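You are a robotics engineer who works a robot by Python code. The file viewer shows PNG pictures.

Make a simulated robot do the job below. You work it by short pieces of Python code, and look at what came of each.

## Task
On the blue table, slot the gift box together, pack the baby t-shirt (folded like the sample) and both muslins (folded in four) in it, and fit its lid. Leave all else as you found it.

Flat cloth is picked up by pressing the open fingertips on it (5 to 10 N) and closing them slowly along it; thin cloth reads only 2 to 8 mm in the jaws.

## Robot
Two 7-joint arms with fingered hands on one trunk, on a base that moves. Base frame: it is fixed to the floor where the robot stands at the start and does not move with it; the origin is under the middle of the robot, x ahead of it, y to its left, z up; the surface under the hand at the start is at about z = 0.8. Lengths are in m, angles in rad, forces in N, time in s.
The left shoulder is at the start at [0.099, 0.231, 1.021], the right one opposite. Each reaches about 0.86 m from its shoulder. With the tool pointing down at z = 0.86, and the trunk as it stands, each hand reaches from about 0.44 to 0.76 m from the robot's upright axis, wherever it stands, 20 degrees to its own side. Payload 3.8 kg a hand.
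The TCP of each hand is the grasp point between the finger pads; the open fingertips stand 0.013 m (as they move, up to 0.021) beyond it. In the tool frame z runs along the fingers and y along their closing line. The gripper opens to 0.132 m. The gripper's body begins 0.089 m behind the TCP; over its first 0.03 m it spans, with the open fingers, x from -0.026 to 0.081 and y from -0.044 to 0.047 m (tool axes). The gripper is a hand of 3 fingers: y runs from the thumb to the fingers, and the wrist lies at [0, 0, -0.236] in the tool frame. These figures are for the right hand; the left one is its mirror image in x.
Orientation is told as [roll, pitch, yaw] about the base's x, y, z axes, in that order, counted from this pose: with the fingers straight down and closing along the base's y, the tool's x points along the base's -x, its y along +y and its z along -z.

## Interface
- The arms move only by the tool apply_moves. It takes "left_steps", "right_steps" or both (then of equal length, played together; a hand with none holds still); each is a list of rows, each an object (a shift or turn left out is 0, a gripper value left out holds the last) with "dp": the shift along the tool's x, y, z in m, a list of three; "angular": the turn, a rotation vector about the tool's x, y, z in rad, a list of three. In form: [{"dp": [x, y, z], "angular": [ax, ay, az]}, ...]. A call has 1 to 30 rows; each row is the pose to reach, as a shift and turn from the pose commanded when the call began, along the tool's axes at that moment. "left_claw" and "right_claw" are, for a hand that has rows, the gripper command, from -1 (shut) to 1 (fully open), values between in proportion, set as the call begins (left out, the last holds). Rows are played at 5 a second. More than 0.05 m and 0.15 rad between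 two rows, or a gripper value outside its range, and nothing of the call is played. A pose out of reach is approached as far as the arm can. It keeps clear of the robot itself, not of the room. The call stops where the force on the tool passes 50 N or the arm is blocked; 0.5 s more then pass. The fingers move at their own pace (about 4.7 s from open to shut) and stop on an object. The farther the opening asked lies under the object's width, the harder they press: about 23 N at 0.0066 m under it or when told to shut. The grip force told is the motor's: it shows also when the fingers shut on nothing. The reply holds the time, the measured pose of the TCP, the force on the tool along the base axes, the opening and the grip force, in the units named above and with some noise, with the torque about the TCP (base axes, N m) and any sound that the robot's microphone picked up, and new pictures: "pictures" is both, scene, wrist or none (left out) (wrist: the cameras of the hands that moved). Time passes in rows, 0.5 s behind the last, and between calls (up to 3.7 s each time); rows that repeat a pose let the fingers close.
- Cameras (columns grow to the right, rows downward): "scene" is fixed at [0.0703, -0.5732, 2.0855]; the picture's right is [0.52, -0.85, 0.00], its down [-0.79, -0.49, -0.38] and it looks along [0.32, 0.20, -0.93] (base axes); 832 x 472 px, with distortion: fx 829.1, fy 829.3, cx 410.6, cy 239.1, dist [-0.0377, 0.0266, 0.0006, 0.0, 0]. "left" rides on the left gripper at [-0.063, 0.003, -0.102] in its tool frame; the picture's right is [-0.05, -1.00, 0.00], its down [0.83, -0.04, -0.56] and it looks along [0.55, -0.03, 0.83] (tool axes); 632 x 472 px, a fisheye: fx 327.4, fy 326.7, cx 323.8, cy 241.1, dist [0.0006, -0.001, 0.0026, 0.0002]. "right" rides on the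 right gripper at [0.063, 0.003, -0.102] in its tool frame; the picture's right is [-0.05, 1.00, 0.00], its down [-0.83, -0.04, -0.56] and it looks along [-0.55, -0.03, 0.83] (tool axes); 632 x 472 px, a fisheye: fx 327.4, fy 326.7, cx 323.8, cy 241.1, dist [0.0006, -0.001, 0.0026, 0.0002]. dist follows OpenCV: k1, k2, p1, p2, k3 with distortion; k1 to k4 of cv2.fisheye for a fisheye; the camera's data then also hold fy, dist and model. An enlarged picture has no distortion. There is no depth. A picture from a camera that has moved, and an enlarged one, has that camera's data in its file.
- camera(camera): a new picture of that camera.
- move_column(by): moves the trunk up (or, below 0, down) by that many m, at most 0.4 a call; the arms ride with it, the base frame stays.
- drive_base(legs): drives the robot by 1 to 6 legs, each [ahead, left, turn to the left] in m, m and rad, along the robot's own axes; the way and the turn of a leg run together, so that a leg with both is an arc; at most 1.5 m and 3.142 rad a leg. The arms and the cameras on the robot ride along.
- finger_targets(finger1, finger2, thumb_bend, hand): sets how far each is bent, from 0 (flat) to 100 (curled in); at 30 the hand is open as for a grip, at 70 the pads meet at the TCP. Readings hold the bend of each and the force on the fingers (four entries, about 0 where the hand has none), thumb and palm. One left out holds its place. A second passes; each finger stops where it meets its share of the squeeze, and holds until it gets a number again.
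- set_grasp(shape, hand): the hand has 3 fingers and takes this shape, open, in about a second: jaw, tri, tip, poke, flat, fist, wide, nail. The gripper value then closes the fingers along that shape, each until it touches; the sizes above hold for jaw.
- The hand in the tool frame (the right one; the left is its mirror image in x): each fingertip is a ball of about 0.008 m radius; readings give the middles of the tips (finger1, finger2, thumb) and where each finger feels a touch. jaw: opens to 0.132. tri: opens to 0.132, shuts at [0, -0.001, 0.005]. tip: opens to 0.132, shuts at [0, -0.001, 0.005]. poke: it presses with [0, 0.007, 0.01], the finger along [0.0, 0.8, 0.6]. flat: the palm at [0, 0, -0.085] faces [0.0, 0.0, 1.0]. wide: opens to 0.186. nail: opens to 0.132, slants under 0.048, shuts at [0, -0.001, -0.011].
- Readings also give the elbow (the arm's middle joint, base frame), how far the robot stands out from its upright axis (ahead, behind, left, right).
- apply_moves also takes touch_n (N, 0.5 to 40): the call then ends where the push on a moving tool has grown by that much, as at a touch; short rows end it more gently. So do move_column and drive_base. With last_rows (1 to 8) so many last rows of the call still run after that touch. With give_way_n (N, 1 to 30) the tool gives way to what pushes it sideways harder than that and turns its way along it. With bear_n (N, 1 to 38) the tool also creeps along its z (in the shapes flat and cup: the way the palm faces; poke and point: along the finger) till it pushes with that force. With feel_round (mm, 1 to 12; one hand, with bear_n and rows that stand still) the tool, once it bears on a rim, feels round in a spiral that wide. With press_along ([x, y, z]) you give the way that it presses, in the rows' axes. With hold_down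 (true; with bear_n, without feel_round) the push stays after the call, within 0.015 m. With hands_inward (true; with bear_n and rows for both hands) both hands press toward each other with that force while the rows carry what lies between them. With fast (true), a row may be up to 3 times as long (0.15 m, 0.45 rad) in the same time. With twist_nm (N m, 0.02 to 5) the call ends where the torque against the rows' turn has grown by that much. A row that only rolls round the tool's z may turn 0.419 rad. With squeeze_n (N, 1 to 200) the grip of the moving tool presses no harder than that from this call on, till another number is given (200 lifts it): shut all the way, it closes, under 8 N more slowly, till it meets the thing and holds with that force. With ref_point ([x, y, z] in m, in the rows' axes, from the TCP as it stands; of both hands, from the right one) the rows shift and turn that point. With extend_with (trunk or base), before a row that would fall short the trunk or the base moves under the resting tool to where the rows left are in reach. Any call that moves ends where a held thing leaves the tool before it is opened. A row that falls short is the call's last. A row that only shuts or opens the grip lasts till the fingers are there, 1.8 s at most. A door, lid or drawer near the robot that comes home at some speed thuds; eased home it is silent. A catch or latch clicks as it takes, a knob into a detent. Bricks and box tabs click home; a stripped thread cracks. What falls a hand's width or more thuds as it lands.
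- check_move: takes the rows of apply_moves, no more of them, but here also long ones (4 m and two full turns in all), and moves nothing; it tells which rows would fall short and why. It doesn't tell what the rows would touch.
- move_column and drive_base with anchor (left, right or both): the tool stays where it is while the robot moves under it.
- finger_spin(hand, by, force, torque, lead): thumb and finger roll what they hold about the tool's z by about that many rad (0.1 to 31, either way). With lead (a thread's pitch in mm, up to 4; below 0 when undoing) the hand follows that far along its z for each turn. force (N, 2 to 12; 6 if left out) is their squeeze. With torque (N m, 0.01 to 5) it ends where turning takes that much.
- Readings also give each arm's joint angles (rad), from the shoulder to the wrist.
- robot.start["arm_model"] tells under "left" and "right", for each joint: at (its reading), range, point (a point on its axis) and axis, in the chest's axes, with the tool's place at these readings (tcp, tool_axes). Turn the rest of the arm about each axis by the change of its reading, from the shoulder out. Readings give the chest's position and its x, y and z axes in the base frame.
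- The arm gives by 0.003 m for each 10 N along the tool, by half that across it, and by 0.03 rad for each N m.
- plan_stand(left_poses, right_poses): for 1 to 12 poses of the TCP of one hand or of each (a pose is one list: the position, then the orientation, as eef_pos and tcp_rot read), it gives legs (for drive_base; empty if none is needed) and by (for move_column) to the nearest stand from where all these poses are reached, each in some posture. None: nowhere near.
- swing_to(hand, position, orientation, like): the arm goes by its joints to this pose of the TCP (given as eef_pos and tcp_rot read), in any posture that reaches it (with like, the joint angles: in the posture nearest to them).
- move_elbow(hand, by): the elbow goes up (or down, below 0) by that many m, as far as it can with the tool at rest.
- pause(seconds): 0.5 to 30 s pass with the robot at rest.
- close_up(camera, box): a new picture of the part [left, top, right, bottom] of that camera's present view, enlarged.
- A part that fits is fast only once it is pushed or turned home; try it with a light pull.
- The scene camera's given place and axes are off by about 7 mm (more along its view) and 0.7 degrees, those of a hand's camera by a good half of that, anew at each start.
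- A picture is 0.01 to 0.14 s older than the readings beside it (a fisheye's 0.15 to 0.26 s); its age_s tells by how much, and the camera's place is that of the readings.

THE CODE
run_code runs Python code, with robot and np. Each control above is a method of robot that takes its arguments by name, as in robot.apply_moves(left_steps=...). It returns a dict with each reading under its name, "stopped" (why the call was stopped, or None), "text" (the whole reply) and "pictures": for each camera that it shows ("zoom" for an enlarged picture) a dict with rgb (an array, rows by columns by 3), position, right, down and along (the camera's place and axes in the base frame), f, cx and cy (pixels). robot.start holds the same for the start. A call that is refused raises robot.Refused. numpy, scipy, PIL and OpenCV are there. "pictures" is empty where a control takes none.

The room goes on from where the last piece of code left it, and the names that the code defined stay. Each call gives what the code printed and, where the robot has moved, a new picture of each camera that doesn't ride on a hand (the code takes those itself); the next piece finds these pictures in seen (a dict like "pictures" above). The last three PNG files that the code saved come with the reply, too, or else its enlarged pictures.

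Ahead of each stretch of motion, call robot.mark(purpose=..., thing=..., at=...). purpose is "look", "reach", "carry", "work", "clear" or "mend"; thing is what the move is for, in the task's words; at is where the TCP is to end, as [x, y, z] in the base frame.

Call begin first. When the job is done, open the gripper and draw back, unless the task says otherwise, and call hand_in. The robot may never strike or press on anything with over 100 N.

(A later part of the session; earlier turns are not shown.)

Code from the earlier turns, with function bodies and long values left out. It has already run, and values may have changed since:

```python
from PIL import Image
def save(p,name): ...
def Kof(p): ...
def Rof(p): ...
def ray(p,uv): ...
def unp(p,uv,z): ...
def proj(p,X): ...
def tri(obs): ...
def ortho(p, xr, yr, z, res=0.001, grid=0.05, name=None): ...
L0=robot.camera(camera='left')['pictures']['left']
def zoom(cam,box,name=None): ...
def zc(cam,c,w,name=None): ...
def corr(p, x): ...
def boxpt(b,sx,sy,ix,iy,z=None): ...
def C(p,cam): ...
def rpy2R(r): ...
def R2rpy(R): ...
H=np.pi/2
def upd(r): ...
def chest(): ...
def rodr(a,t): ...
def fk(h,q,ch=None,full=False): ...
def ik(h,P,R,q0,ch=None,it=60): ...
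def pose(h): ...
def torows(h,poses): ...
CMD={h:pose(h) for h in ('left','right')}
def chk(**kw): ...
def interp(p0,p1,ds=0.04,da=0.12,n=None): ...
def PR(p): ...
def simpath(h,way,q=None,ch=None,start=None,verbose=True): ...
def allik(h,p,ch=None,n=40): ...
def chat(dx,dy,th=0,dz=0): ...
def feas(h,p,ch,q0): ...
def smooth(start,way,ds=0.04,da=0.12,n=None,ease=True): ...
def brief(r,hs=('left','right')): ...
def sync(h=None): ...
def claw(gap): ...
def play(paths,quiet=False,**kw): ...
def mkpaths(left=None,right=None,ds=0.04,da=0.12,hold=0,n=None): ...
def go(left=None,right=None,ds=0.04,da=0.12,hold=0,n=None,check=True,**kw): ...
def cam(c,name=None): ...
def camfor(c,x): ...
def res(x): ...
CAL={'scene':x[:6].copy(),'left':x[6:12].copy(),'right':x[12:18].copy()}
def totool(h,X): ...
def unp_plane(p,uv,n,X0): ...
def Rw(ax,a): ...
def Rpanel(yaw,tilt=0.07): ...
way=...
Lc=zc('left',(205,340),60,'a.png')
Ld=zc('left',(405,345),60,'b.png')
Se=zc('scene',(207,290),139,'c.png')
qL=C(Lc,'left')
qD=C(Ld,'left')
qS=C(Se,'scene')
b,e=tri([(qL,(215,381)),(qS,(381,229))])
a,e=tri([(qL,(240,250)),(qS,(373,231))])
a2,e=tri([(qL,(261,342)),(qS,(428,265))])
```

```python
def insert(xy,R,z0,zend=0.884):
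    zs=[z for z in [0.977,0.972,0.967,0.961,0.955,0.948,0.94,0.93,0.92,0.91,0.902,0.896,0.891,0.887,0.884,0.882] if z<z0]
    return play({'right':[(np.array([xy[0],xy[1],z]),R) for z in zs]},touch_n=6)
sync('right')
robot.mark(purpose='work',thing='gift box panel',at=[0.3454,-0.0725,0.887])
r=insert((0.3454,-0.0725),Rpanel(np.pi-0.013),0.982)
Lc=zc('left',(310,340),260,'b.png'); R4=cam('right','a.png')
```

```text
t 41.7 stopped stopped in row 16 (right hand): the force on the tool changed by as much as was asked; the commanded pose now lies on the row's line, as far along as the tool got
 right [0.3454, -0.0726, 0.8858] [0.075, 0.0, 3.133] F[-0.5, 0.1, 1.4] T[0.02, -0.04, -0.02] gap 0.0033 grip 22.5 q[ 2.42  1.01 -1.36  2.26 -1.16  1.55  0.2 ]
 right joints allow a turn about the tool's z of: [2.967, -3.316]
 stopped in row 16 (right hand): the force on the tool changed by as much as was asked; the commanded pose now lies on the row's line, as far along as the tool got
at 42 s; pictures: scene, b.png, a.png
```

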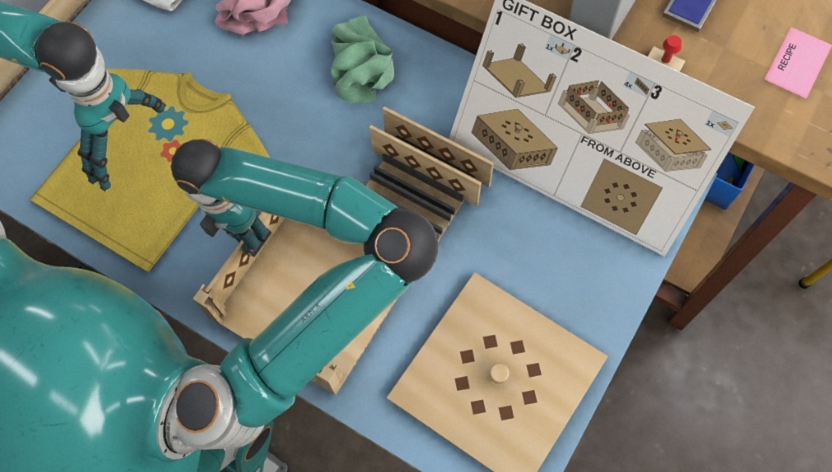

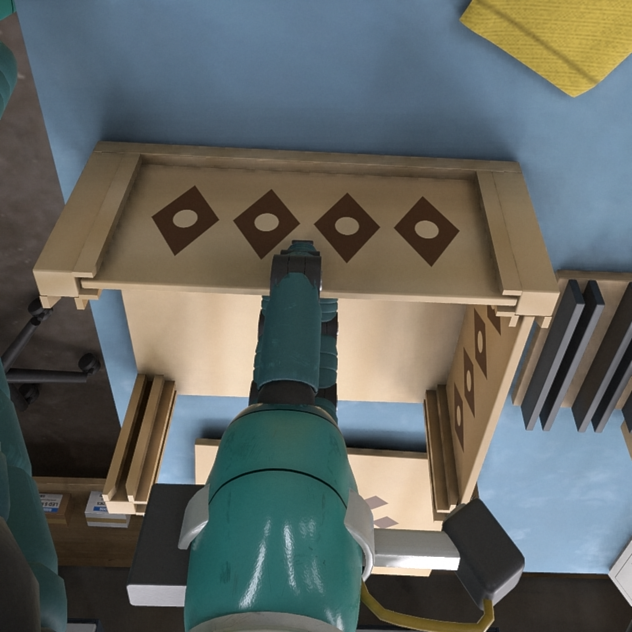

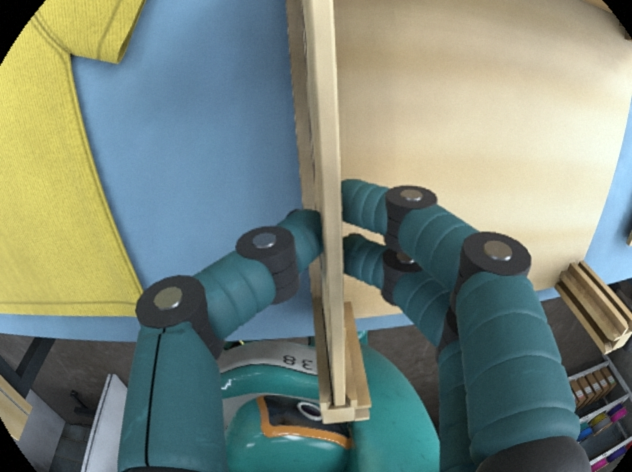

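```python
def release_up(h='right',gap=0.019,up=0.035):
    sync(h); P,R=CMD[h]
    return play({h:[(P,R)]*3+[(P+[0,0,0.012],R),(P+[0,0,up],R)]},**{h+'_claw':claw(gap)})
robot.mark(purpose='clear',thing='gift box panel',at=[0.345,-0.073,0.921])
release_up(); sync('right')
robot.mark(purpose='reach',thing='gift box panel',at=[0.6162,-0.2422,0.884])
r=go(right=[(np.array([0.39,-0.10,0.94]),Rpanel(np.pi-0.25)),(np.array([0.59,-0.228,0.938]),Rpanel(H+0.1)),(np.array([0.6162,-0.2422,0.918]),Rpanel(H))],ds=0.035)
R2=cam('right','a.png')
```

```text
t 44.0 stopped None
 right [0.3459, -0.0733, 0.921] [0.075, 0.0, 3.135] F[0.0, -0.1, 0.2] T[0.02, 0.0, -0.01] gap 0.0205 grip 0.0 q[ 2.47  1.02 -1.3   2.21 -1.08  1.62  0.17]
 right joints allow a turn about the tool's z of: [2.967, -3.316]
t 47.4 stopped None
 right [0.6147, -0.2435, 0.9162] [0.071, 0.001, 1.562] F[-0.6, -0.1, 0.4] T[0.02, -0.1, -0.01] gap 0.0205 grip 0.1 q[ 2.34  1.1  -1.55  1.18 -1.23  1.72  0.6 ]
 right joints allow a turn about the tool's z of: [2.443, -3.491]
at 47 s; pictures: scene, a.png
```

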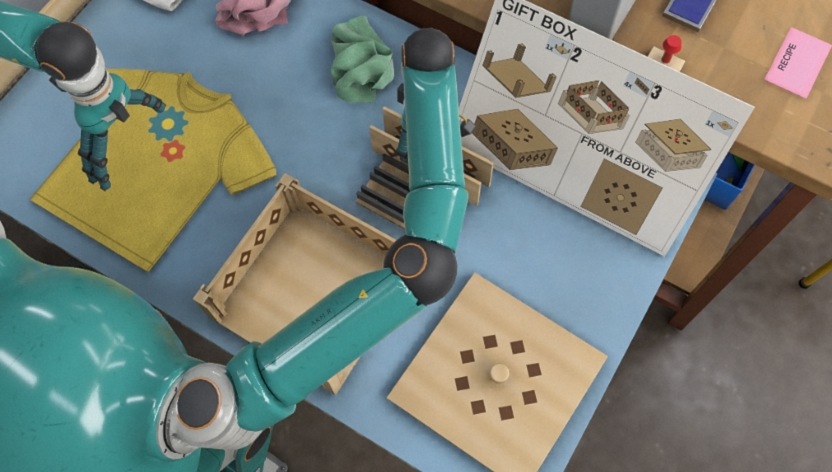

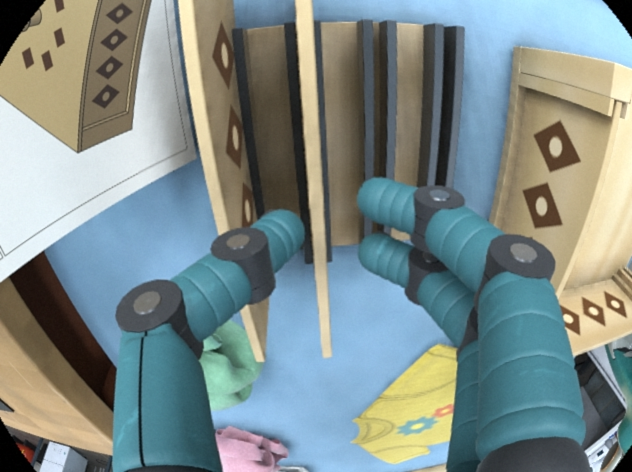

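```python
r=robot.camera(camera='right'); print(r.keys()); print(r['text'][:600]); R2=r['pictures']['right']; save(R2,'a.png')
q=C(R2,'right'); print(unp(q,[(304,5),(315,150),(326,357)],0.898))
```

```text
dict_keys(['stopped', 'text', 'taken', 'pictures'])
taken
[[ 0.617  -0.3224  0.898 ]
 [ 0.6171 -0.2679  0.898 ]
 [ 0.6204 -0.1422  0.898 ]]
at 47 s; pictures: a.png
```

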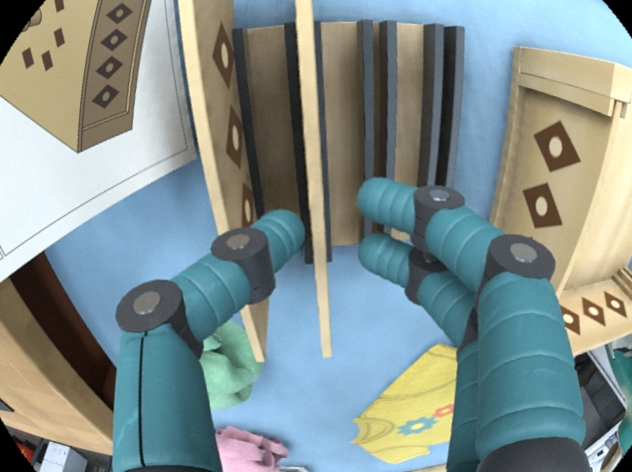

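```python
sync('right')
r=go(right=[(np.array([0.6172,-0.2438,0.905]),Rpanel(H-0.004)),(np.array([0.6172,-0.2438,0.8835]),Rpanel(H-0.004))],n=4,touch_n=6)
assert not r['stopped']
r=go(right=[CMD['right']],n=3,right_claw=-1,check=False)
print(r['right_fingertips'],r['right_finger forces']); sync('right')
R3=zc('right',(338,390),80,'b.png')
way=[(np.array([0.6172,-0.2438,0.915]),Rpanel(H)),(np.array([0.595,-0.248,0.965]),Rpanel(H)),(np.array([0.545,-0.26,0.995]),Rpanel(H+0.15)),(np.array([0.43,-0.29,0.997]),Rpanel(H+0.9)),(np.array([0.3441,-0.3031,0.982]),Rpanel(np.pi-0.011))]
robot.mark(purpose='carry',thing='gift box panel',at=[0.3441,-0.3031,0.887])
r=go(right=way,ds=0.03)
R4=cam('right','a.png'); Lc=zc('left',(300,425),190,'c.png')
```

```text
t 49.1 stopped None
 right [0.6179, -0.2438, 0.8843] [0.07, 0.002, 1.572] F[-0.1, -0.1, 0.3] T[0.01, -0.03, -0.01] gap 0.0205 grip 0.1 q[ 2.29  1.1  -1.56  1.22 -1.25  1.66  0.6 ]
 right joints allow a turn about the tool's z of: [2.443, -3.491]
t 50.9 stopped None
 right [0.6179, -0.2438, 0.8843] [0.07, 0.002, 1.572] F[-0.3, 0.0, 0.4] T[0.0, -0.04, -0.01] gap 0.0036 grip 22.9 q[ 2.29  1.1  -1.56  1.22 -1.25  1.66  0.6 ]
 right joints allow a turn about the tool's z of: [2.443, -3.491]
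[[0.0116, 0.0076, 0.005], [-0.012, 0.0077, 0.0048], [-0.0004, -0.0091, 0.0028]] [10.5, 10.0, 0.0, 0.0, 20.4, 0.0]
t 54.9 stopped None
 right [0.344, -0.3026, 0.9821] [0.07, 0.0, 3.128] F[-0.1, -0.3, -0.5] T[0.05, -0.03, 0.0] gap 0.0036 grip 23.6 q[ 2.49  1.81 -1.26  2.26 -0.98  1.9  -0.48]
 right joints allow a turn about the tool's z of: [3.491, -2.443]
at 55 s; pictures: scene, b.png, a.png, c.png
```

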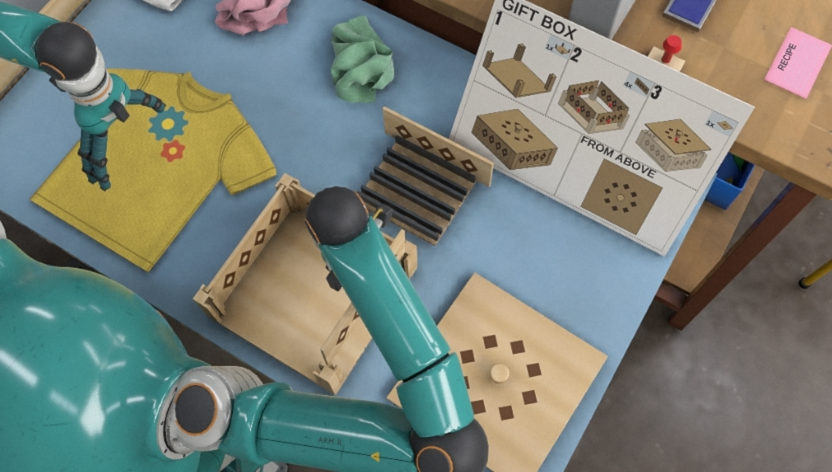

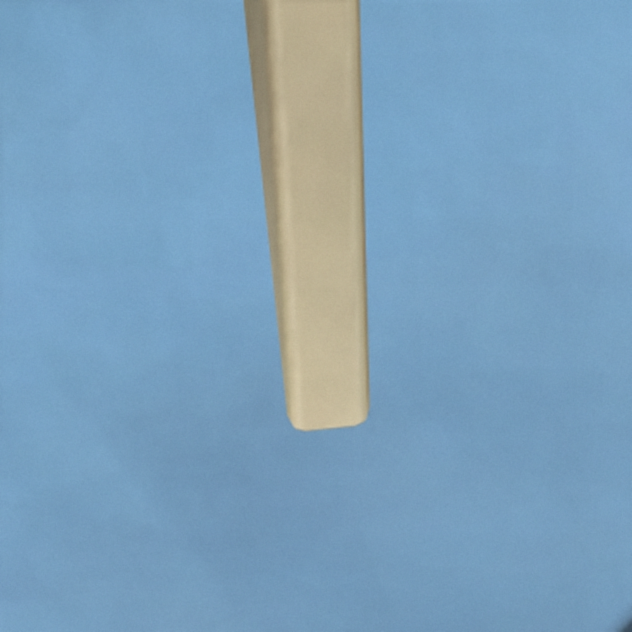

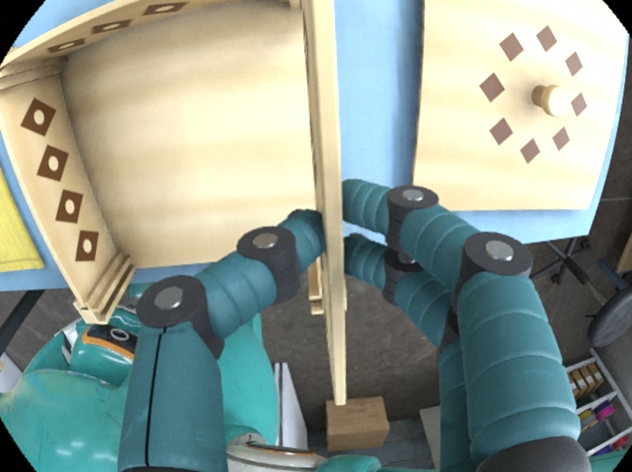

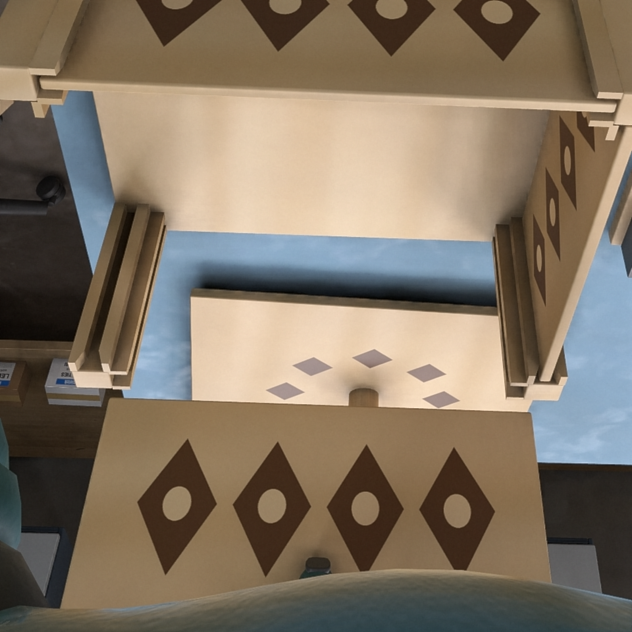

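```python
Ld=zc('left',(232,428),55,'a.png'); Le=zc('left',(368,432),55,'b.png'); Se=zc('scene',(365,315),290,'c.png')
```

```text
at 55 s; pictures: a.png, b.png, c.png
```

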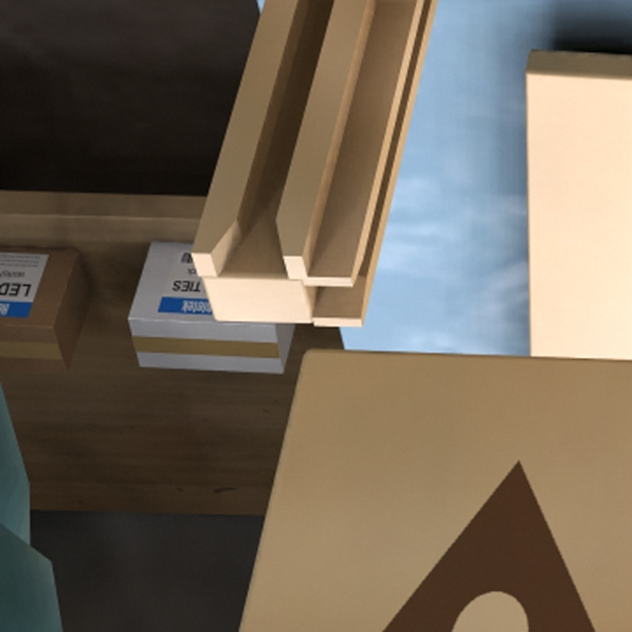

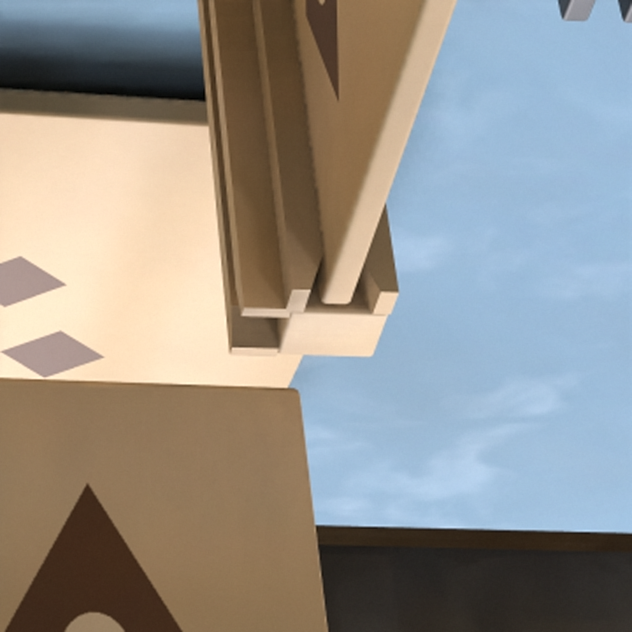

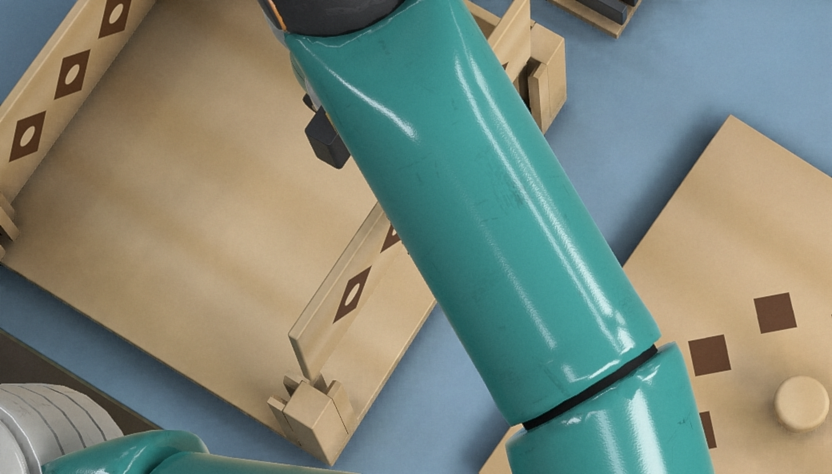

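```python
Sf=zc('scene',(330,365),139,'a.png'); Sg=zc('scene',(405,250),139,'b.png')
```

```text
at 55 s; pictures: a.png, b.png
```

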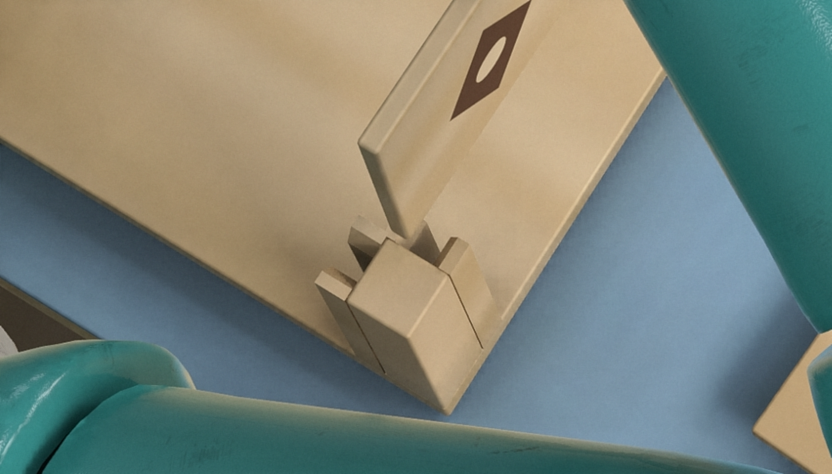

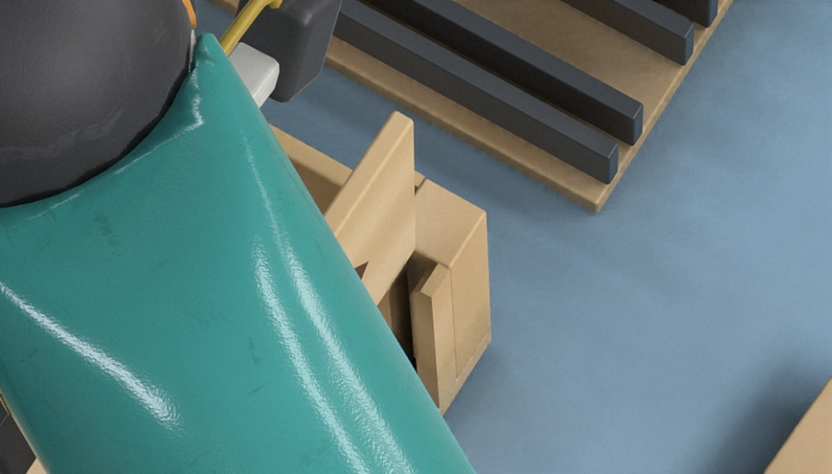

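```python
qD=C(Ld,'left'); qE=C(Le,'left'); qF=C(Sf,'scene'); qG=C(Sg,'scene')
b,e=tri([(qD,(304,349)),(qF,(390,229))]); print('panel corner (+y face)',b,e)
a,e=tri([(qD,(313,323)),(qF,(450,274))]); print('core x+y-',a,e)
a2,e=tri([(qD,(304,280)),(qF,(387,237))]); print('core x+y+',a2,e)
zb=0.9015+b[2]-(a[2]+a2[2])/2; print(zb)
print('scene near: panel -y corner',unp(qF,[(409,240),(390,229)],zb),'core',unp(qF,[(450,274),(387,237)],0.9015))
print('scene far: panel -y corner',unp(qG,[(415,250)],zb),'core x-y-',unp(qG,[(450,269)],0.9015),'x+y-',unp(qG,[(487,212)],0.9015))
print('scene tops',unp(qF,[(378,154)],zb+0.083),unp(qG,[(414,121)],zb+0.083))
print('left near',unp(qD,[(304,349)],zb),unp(qD,[(313,323),(304,280)],0.9015))
print('left far',unp(qE,[(300,390)],zb),unp(qE,[(280,353),(289,315)],0.9015))
```

```text
panel corner (+y face) [ 0.2372 -0.2958  0.9121] [0.00030369346041563087, 0.00030369346041558197]
core x+y- [ 0.2353 -0.312   0.9017] [0.0017930242931450708, 0.0017930242931450547]
core x+y+ [ 0.2357 -0.2937  0.902 ] [0.0012835104913339434, 0.0012835104913339515]
0.9117933396800941
scene near: panel -y corner [[ 0.2376 -0.3014  0.9118]
 [ 0.2376 -0.2958  0.9118]] core [[ 0.2371 -0.3124  0.9015]
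 [ 0.237  -0.2939  0.9015]]
scene far: panel -y corner [[ 0.4462 -0.3058  0.9118]] core x-y- [[ 0.4495 -0.314   0.9015]] x+y- [[ 0.4679 -0.3141  0.9015]]
scene tops [[ 0.2388 -0.3033  0.9948]] [[ 0.4479 -0.3073  0.9948]]
left near [[ 0.2367 -0.2965  0.9118]] [[ 0.2336 -0.3117  0.9015]
 [ 0.2342 -0.2942  0.9015]]
left far [[ 0.4485 -0.3041  0.9118]] [[ 0.4475 -0.3149  0.9015]
 [ 0.447  -0.2988  0.9015]]
at 55 s; pictures: none, as the robot has not moved
```

```python
sync('right')
robot.mark(purpose='work',thing='gift box panel',at=[0.3453,-0.3043,0.887])
r=insert((0.3453,-0.3043),Rpanel(3.140,0.088),0.982)
Se=zc('scene',(365,315),290,'c.png'); Lc=zc('left',(300,410),190,'b.png')
```

```text
t 59.6 stopped stopped in row 16 (right hand): the force on the tool changed by as much as was asked; the commanded pose now lies on the row's line, as far along as the tool got
 right [0.3452, -0.3041, 0.8881] [0.086, 0.004, -3.14] F[-0.2, -0.1, 0.9] T[0.03, -0.07, -0.01] gap 0.0033 grip 23.4 q[ 2.27  1.87 -1.34  2.44 -1.19  1.67 -0.49]
 right joints allow a turn about the tool's z of: [3.491, -2.443]
 stopped in row 16 (right hand): the force on the tool changed by as much as was asked; the commanded pose now lies on the row's line, as far along as the tool got
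at 60 s; pictures: scene, c.png, b.png
```

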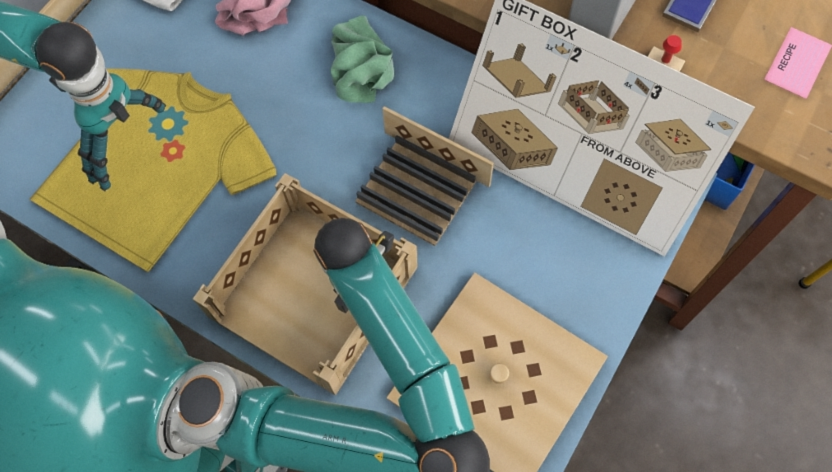

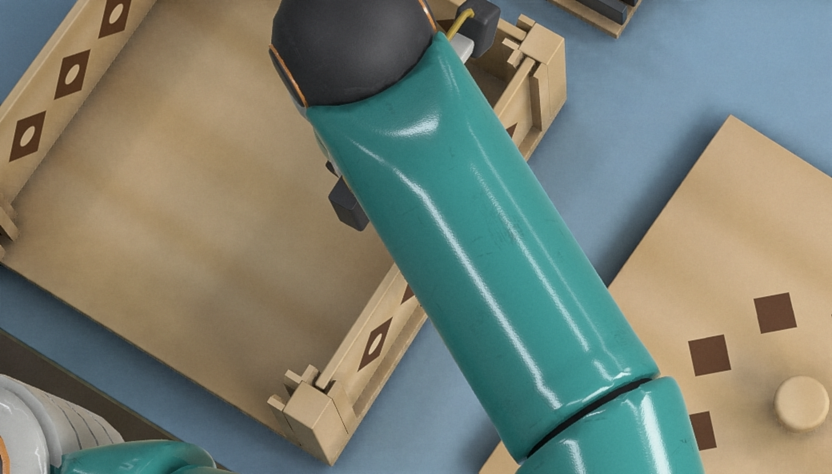

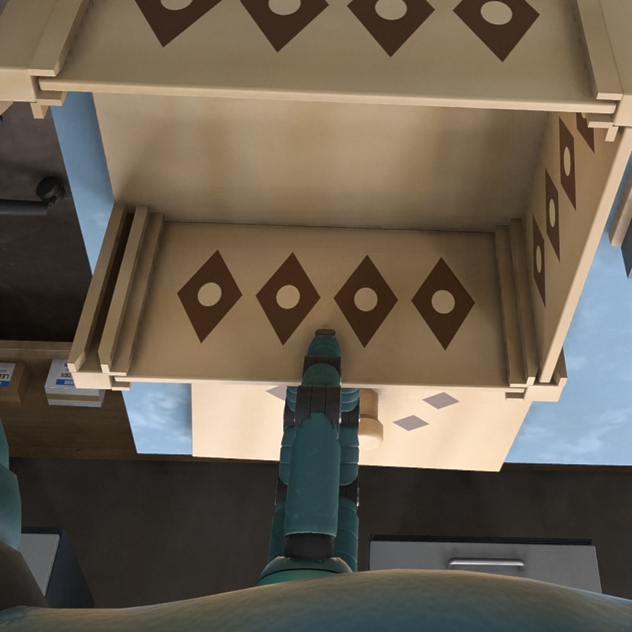

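```python
robot.mark(purpose='clear',thing='gift box panel',at=[0.345,-0.304,0.923])
release_up(); sync('right')
robot.mark(purpose='reach',thing='gift box panel',at=[0.6592,-0.2435,0.884])
r=go(right=[(np.array([0.39,-0.295,0.94]),Rpanel(np.pi-0.25)),(np.array([0.625,-0.25,0.935]),Rpanel(H+0.1,0.04)),(np.array([0.6592,-0.2435,0.918]),Rpanel(H,0.04))],ds=0.035,hold=1)
R2=cam('right','a.png'); Rs=zc('right',(250,440),130,'b.png')
```

```text
t 61.9 stopped None
 right [0.3451, -0.3042, 0.9234] [0.086, 0.002, -3.14] F[-0.2, 0.0, 0.5] T[0.02, -0.05, 0.0] gap 0.0198 grip 0.0 q[ 2.33  1.85 -1.27  2.38 -1.1   1.76 -0.5 ]
 right joints allow a turn about the tool's z of: [3.491, -2.443]
t 65.3 stopped None
 right [0.6592, -0.2446, 0.9172] [0.045, -0.004, 1.569] F[-0.2, 0.0, 0.1] T[-0.01, -0.04, 0.0] gap 0.0198 grip 0.0 q[ 2.3   0.96 -1.46  0.89 -1.34  1.77  0.45]
 right joints allow a turn about the tool's z of: [2.618, -3.316]
at 65 s; pictures: scene, a.png, b.png
```

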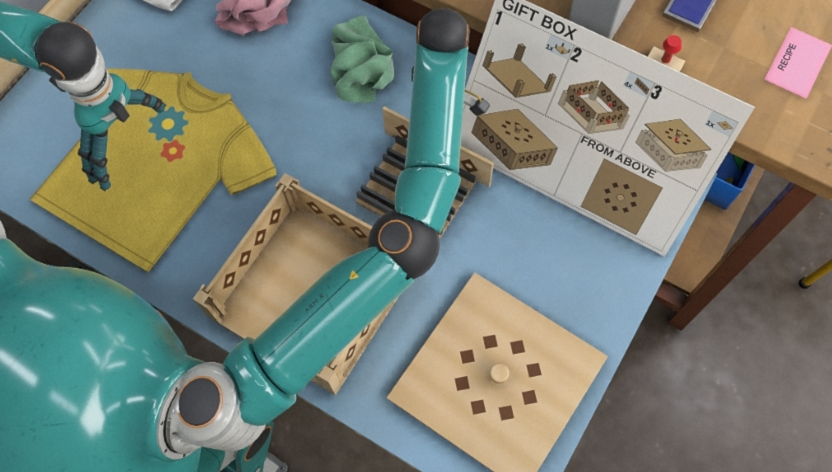

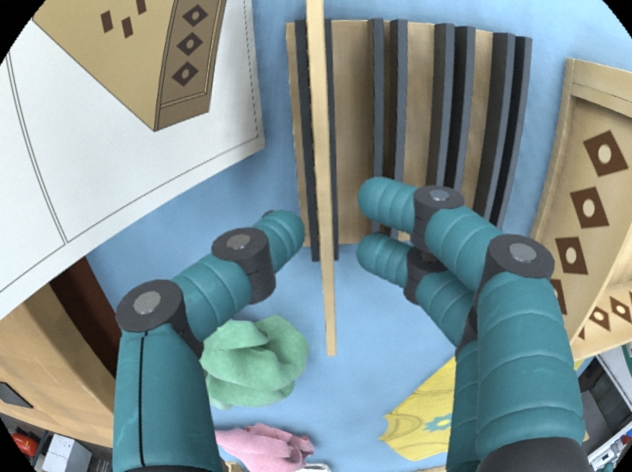

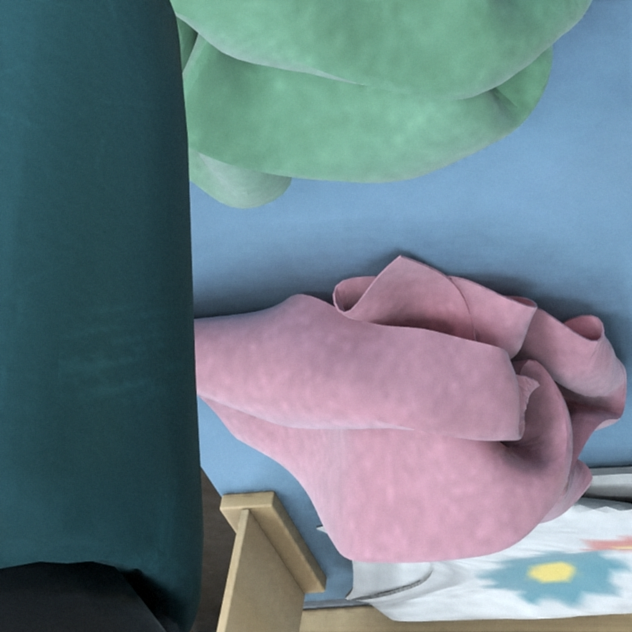

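```python
Rg1=zc('right',(255,360),130)
sync('right')
r=go(right=[(np.array([0.6592,-0.2438,0.8835]),Rpanel(H,0.06))],n=4,touch_n=6)
assert not r['stopped']
r=go(right=[CMD['right']],n=3,right_claw=-1,check=False); sync('right')
way=[(np.array([0.6592,-0.2438,0.918]),Rpanel(H,0.06)),(np.array([0.61,-0.23,0.965]),Rpanel(H)),(np.array([0.52,-0.21,0.997]),Rpanel(H)),(np.array([0.33,-0.19,0.995]),Rpanel(H))]
robot.mark(purpose='carry',thing='gift box panel',at=[0.229,-0.188,0.887])
r=go(right=way,ds=0.033,hold=1)
R4=cam('right','a.png'); Rs=zc('right',(320,425),330,'b.png'); L2=cam('left','c.png')
```

```text
t 67.0 stopped None
 right [0.6597, -0.2434, 0.883] [0.052, 0.002, 1.571] F[0.0, -0.2, 0.5] T[0.04, -0.01, 0.0] gap 0.0198 grip 0.1 q[ 2.25  0.97 -1.48  0.94 -1.33  1.71  0.47]
 right joints allow a turn about the tool's z of: [2.618, -3.491]
t 68.8 stopped None
 right [0.6598, -0.2433, 0.8833] [0.052, 0.002, 1.571] F[-0.3, -0.2, 0.4] T[0.03, -0.01, -0.02] gap 0.0033 grip 23.3 q[ 2.25  0.97 -1.48  0.94 -1.33  1.71  0.47]
 right joints allow a turn about the tool's z of: [2.618, -3.491]
t 71.8 stopped None
 right [0.3299, -0.1897, 0.9967] [0.072, 0.0, 1.569] F[-0.1, 0.0, -0.1] T[-0.01, -0.03, -0.01] gap 0.0030 grip 22.8 q[ 2.58  1.49 -1.27  2.22 -0.81  1.77  1.4 ]
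 right joints allow a turn about the tool's z of: [1.745, -4.538]
at 72 s; pictures: scene, a.png, b.png, c.png
```

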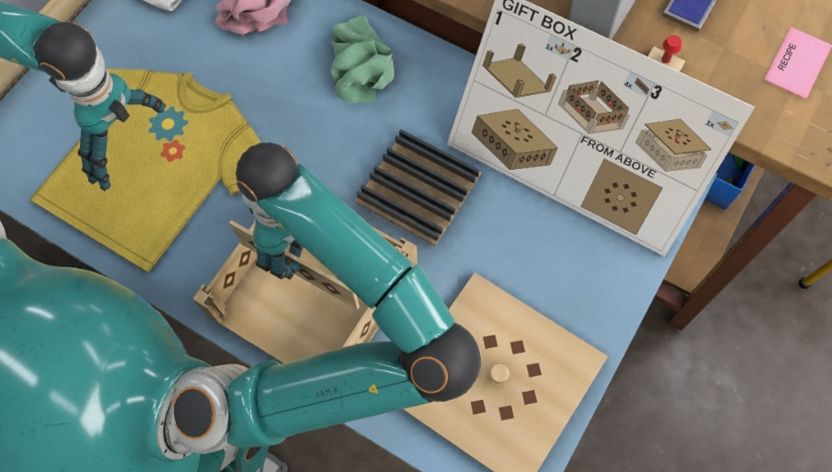

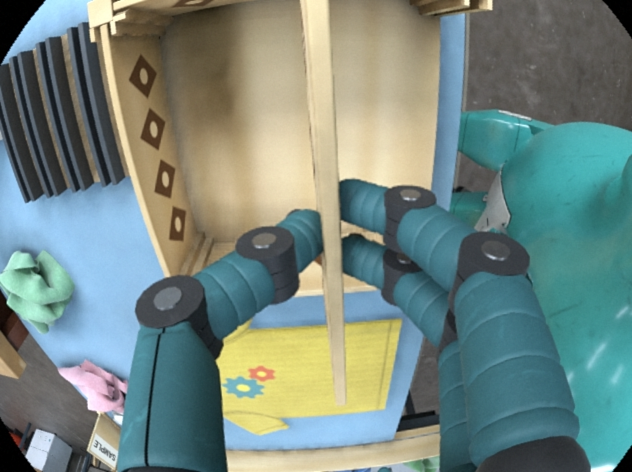

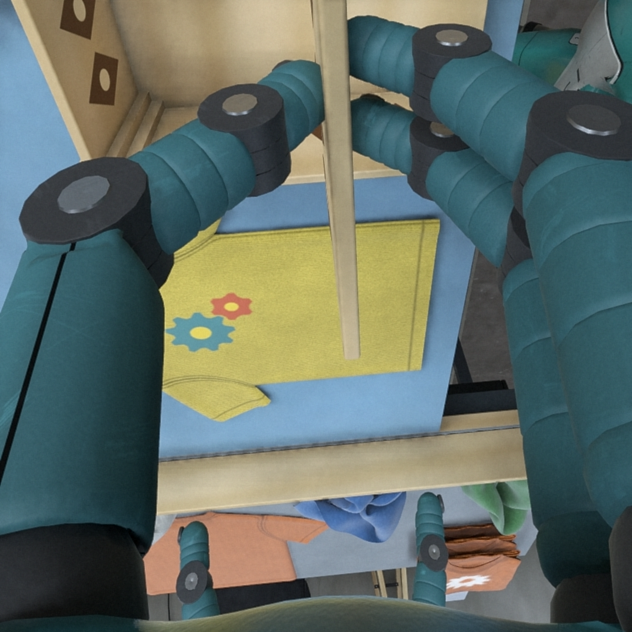

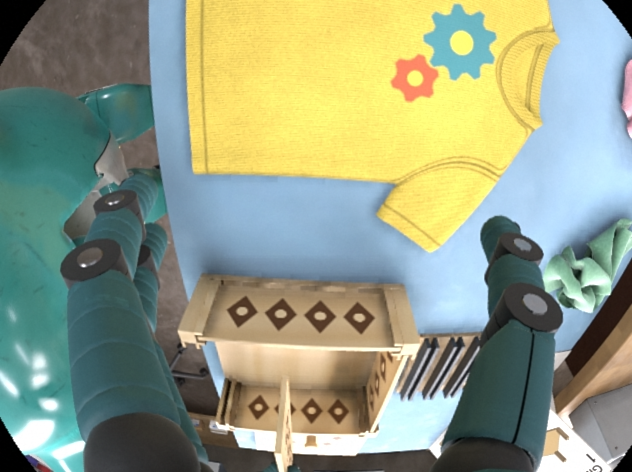

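```python
CAL['left']=CAL['left']
q=C(L0,'left')
for z in (0.83,0.8,0.7): print(z,unp(q,[(50,322),(35,347),(5,240),(20,240),(45,312)],z))
Rt=zc('right',(420,420),90,'a.png')
Lt=zc('left',(70,70),150,'b.png')
S2=cam('scene')
ortho(C(S2,'scene'),(0.15,0.92),(-0.35,0.65),0.809,res=0.001,grid=0.05,name='c.png')
```

```text
0.83 [[ 0.0103  0.4542  0.83  ]
 [-0.1042  0.5882  0.83  ]
 [ 0.2012  0.4616  0.83  ]
 [ 0.2035  0.4142  0.83  ]
 [ 0.0384  0.4506  0.83  ]]
0.8 [[-0.0309  0.5039  0.8   ]
 [-0.1566  0.6511  0.8   ]
 [ 0.1788  0.5121  0.8   ]
 [ 0.1813  0.46    0.8   ]
 [-0.      0.5     0.8   ]]
0.7 [[-0.1682  0.6699  0.7   ]
 [-0.3315  0.861   0.7   ]
 [ 0.1041  0.6804  0.7   ]
 [ 0.1075  0.6128  0.7   ]
 [-0.1281  0.6648  0.7   ]]
at 72 s; pictures: a.png, b.png, c.png
```

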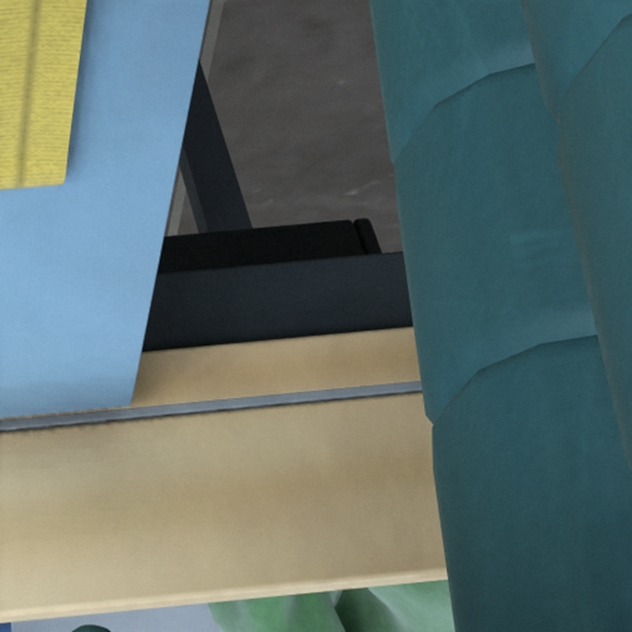

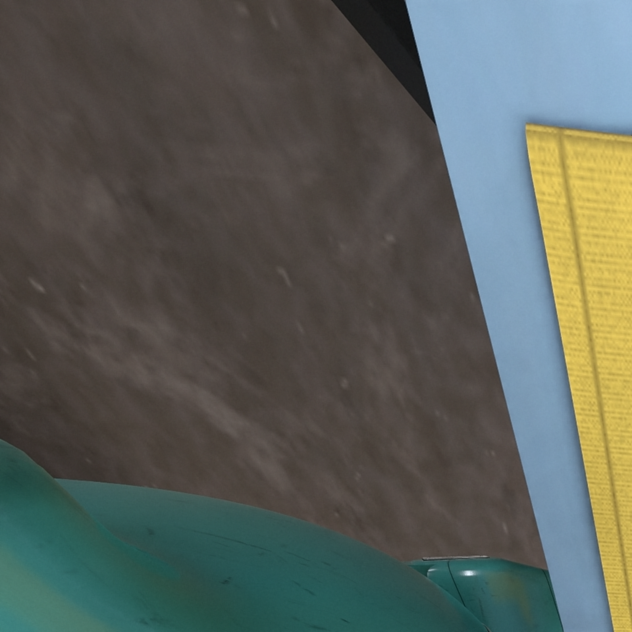

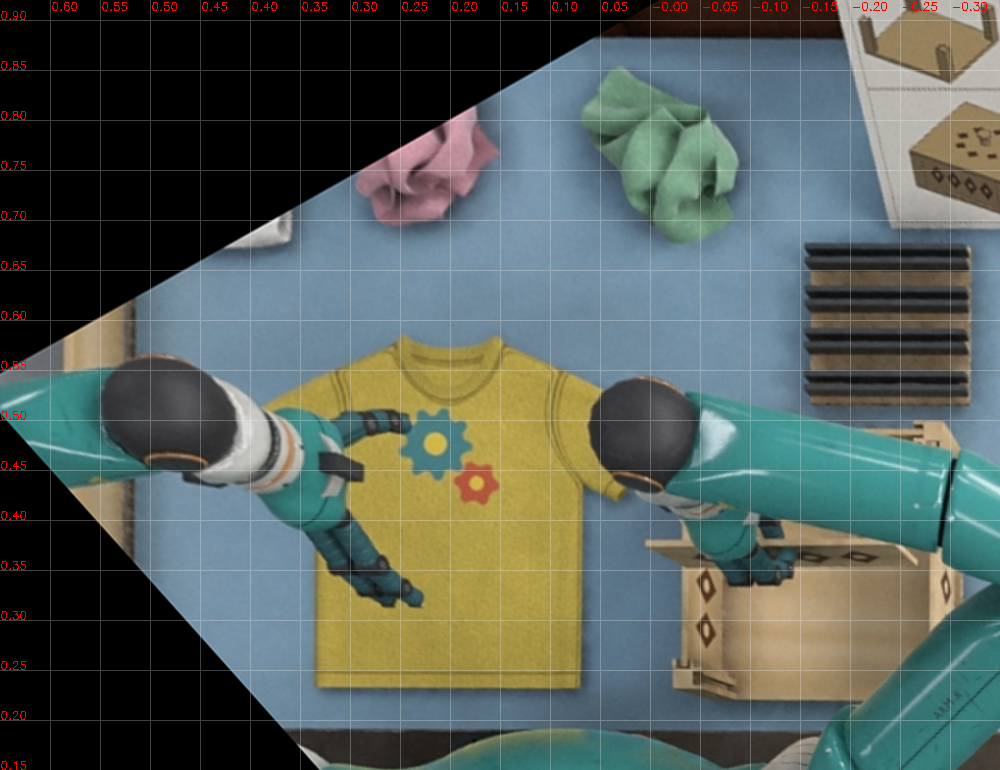

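```python
q=C(Rt,'right')
for z in (0.0,0.05,0.4,0.6,0.7,0.75): print(z,unp(q,[(360,222),(400,253),(410,327),(200,60),(250,228)],z).round(2).tolist())
q=C(Lt,'left')
for z in (0.0,0.4,0.7): print(z,unp(q,[(333,0),(437,123)],z).round(2).tolist())
print(tri([(C(Rt,'right'),(360,222)),(C(L0,'left'),(40,300))]))
for yy in (0.5,0.53,0.56): print(unp_plane(C(Rt,'right'),[(360,222),(400,253),(410,327),(415,385),(440,580)],[0,1,0],[0,yy,0]).round(3).tolist())
im=Image.fromarray(L0['rgb'][200:400,0:200]).resize((800,800),Image.BICUBIC); im.save('a.png')
```

```text
0.0 [[-0.49, 2.2, 0.0], [-0.56, 2.31, 0.0], [-0.62, 2.54, 0.0], [-0.22, 1.75, 0.0], [-0.34, 2.19, 0.0]]
0.05 [[-0.45, 2.09, 0.05], [-0.52, 2.19, 0.05], [-0.58, 2.41, 0.05], [-0.2, 1.66, 0.05], [-0.31, 2.08, 0.05]]
0.4 [[-0.19, 1.31, 0.4], [-0.24, 1.37, 0.4], [-0.27, 1.52, 0.4], [-0.02, 1.02, 0.4], [-0.09, 1.3, 0.4]]
0.6 [[-0.04, 0.86, 0.6], [-0.07, 0.91, 0.6], [-0.1, 1.01, 0.6], [0.08, 0.66, 0.6], [0.03, 0.85, 0.6]]
0.7 [[0.04, 0.64, 0.7], [0.01, 0.67, 0.7], [-0.01, 0.76, 0.7], [0.13, 0.48, 0.7], [0.09, 0.63, 0.7]]
0.75 [[0.07, 0.53, 0.75], [0.05, 0.56, 0.75], [0.03, 0.63, 0.75], [0.16, 0.38, 0.75], [0.12, 0.52, 0.75]]
0.0 [[-0.35, 0.82, 0.0], [-0.24, 0.73, 0.0]]
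0.4 [[-0.09, 0.59, 0.4], [-0.02, 0.53, 0.4]]
0.7 [[0.1, 0.42, 0.7], [0.14, 0.39, 0.7]]
(array([0.1099, 0.3962, 0.8332]), [0.025082939414654865, 0.02508293941465498])
[[0.082, 0.5, 0.762], [0.071, 0.5, 0.775], [0.078, 0.5, 0.802], [0.085, 0.5, 0.822], [0.101, 0.5, 0.883]]
[[0.072, 0.53, 0.748], [0.06, 0.53, 0.762], [0.068, 0.53, 0.79], [0.075, 0.53, 0.811], [0.092, 0.53, 0.874]]
[[0.062, 0.56, 0.735], [0.05, 0.56, 0.749], [0.058, 0.56, 0.779], [0.065, 0.56, 0.8], [0.083, 0.56, 0.866]]
at 72 s; pictures: a.png
```

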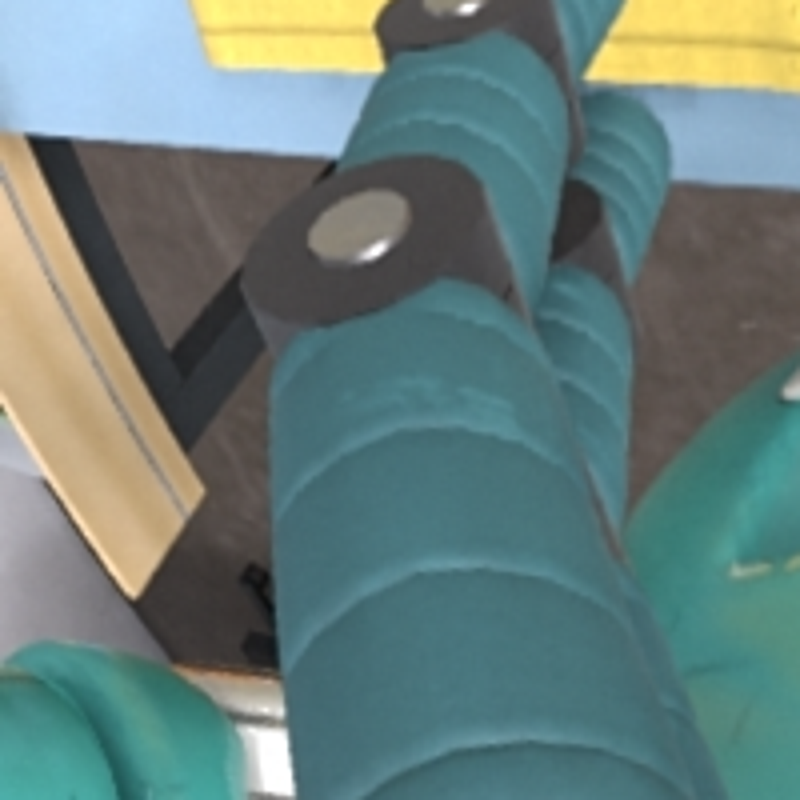

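```python
robot.mark(purpose='carry',thing='gift box panel',at=[0.229,-0.188,0.887])
r=upd(robot.drive_base(legs=[[-0.09,0.16,0.0]],anchor='both')); brief(r); sync()
print(r['robot x, y, heading'],r['stands out'],r['chest position'],r['chest axes'],r['trunk travel left (down, up)'])
way=[(np.array([0.25,-0.188,0.992]),Rpanel(H-0.005)),(np.array([0.2298,-0.1875,0.982]),Rpanel(H-0.005)),(np.array([0.2298,-0.1875,0.884]),Rpanel(H-0.005))]
simpath('right',way)
print(robot.check_move(right_steps=torows('right',smooth(CMD['right'],way,ds=0.03)))['text'])
```

```text
t 76.3 stopped None
 left [0.3618, 0.1312, 1.0003] [0.0, 0.004, 1.569] F[-0.2, -0.2, -0.3] T[0.03, -0.05, 0.0] gap 0.1320 grip 0.1 q[ 2.67  0.74 -1.47  1.54 -1.    1.65  1.38]
 right [0.333, -0.1884, 0.9965] [0.071, 0.002, 1.573] F[-0.1, 0.0, -0.4] T[0.0, -0.03, -0.01] gap 0.0030 grip 22.8 q[ 2.41  1.74 -1.31  1.87 -1.08  1.97  0.77]
[-0.0859, 0.1634, 0.002] [0.54, 0.29, 0.32, 0.59] [-0.0338, 0.1602, 1.0054] [[0.8455, 0.0026, -0.534], [-0.0031, 1.0, -0.0001], [0.534, 0.0018, 0.8455]] [-0.304, 0.178]
[ 0.25  -0.188  0.992] [ 2.44  1.94 -1.25  2.14 -0.95  1.98  0.88] err 0.0000 max 0.0000 elbow [ 0.07 -0.38  1.11]
[ 0.23  -0.188  0.982] [ 2.44  2.   -1.25  2.22 -0.92  1.96  0.9 ] err 0.0000 max 0.0000 elbow [ 0.05 -0.38  1.1 ]
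[ 0.23  -0.188  0.884] [ 2.42  2.09 -1.55  2.4  -1.15  1.69  0.84] err 0.0000 max 0.0000 elbow [ 0.03 -0.39  1.09]
every row is in reach
right fingertips at the last pose, as now bent (base frame): [[0.221, -0.199, 0.88], [0.221, -0.175, 0.881], [0.238, -0.188, 0.88]]
at 76 s; pictures: scene
```

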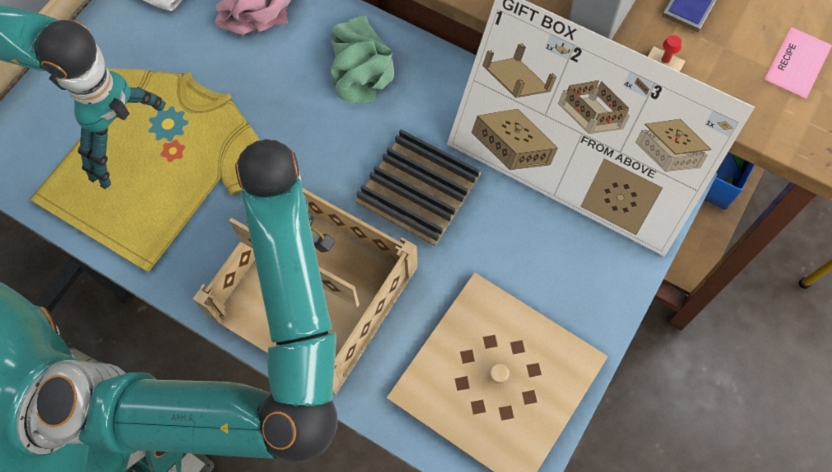

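```python
r=go(right=[(np.array([0.26,-0.188,0.993]),Rpanel(H-0.005)),(np.array([0.2302,-0.1872,0.982]),Rpanel(H-0.005))],ds=0.025,hold=1)
Sf=zc('scene',(205,295),139,'a.png'); Sg=zc('scene',(325,370),139,'b.png'); Ld=zc('left',(212,390),140,'c.png')
```

```text
t 77.9 stopped None
 right [0.2299, -0.1868, 0.9816] [0.072, -0.004, 1.564] F[-0.2, -0.2, -0.4] T[0.03, -0.05, -0.01] gap 0.0030 grip 22.6 q[ 2.42  2.   -1.22  2.22 -0.92  1.95  0.9 ]
 right joints allow a turn about the tool's z of: [2.094, -3.84]
at 78 s; pictures: scene, a.png, b.png, c.png
```

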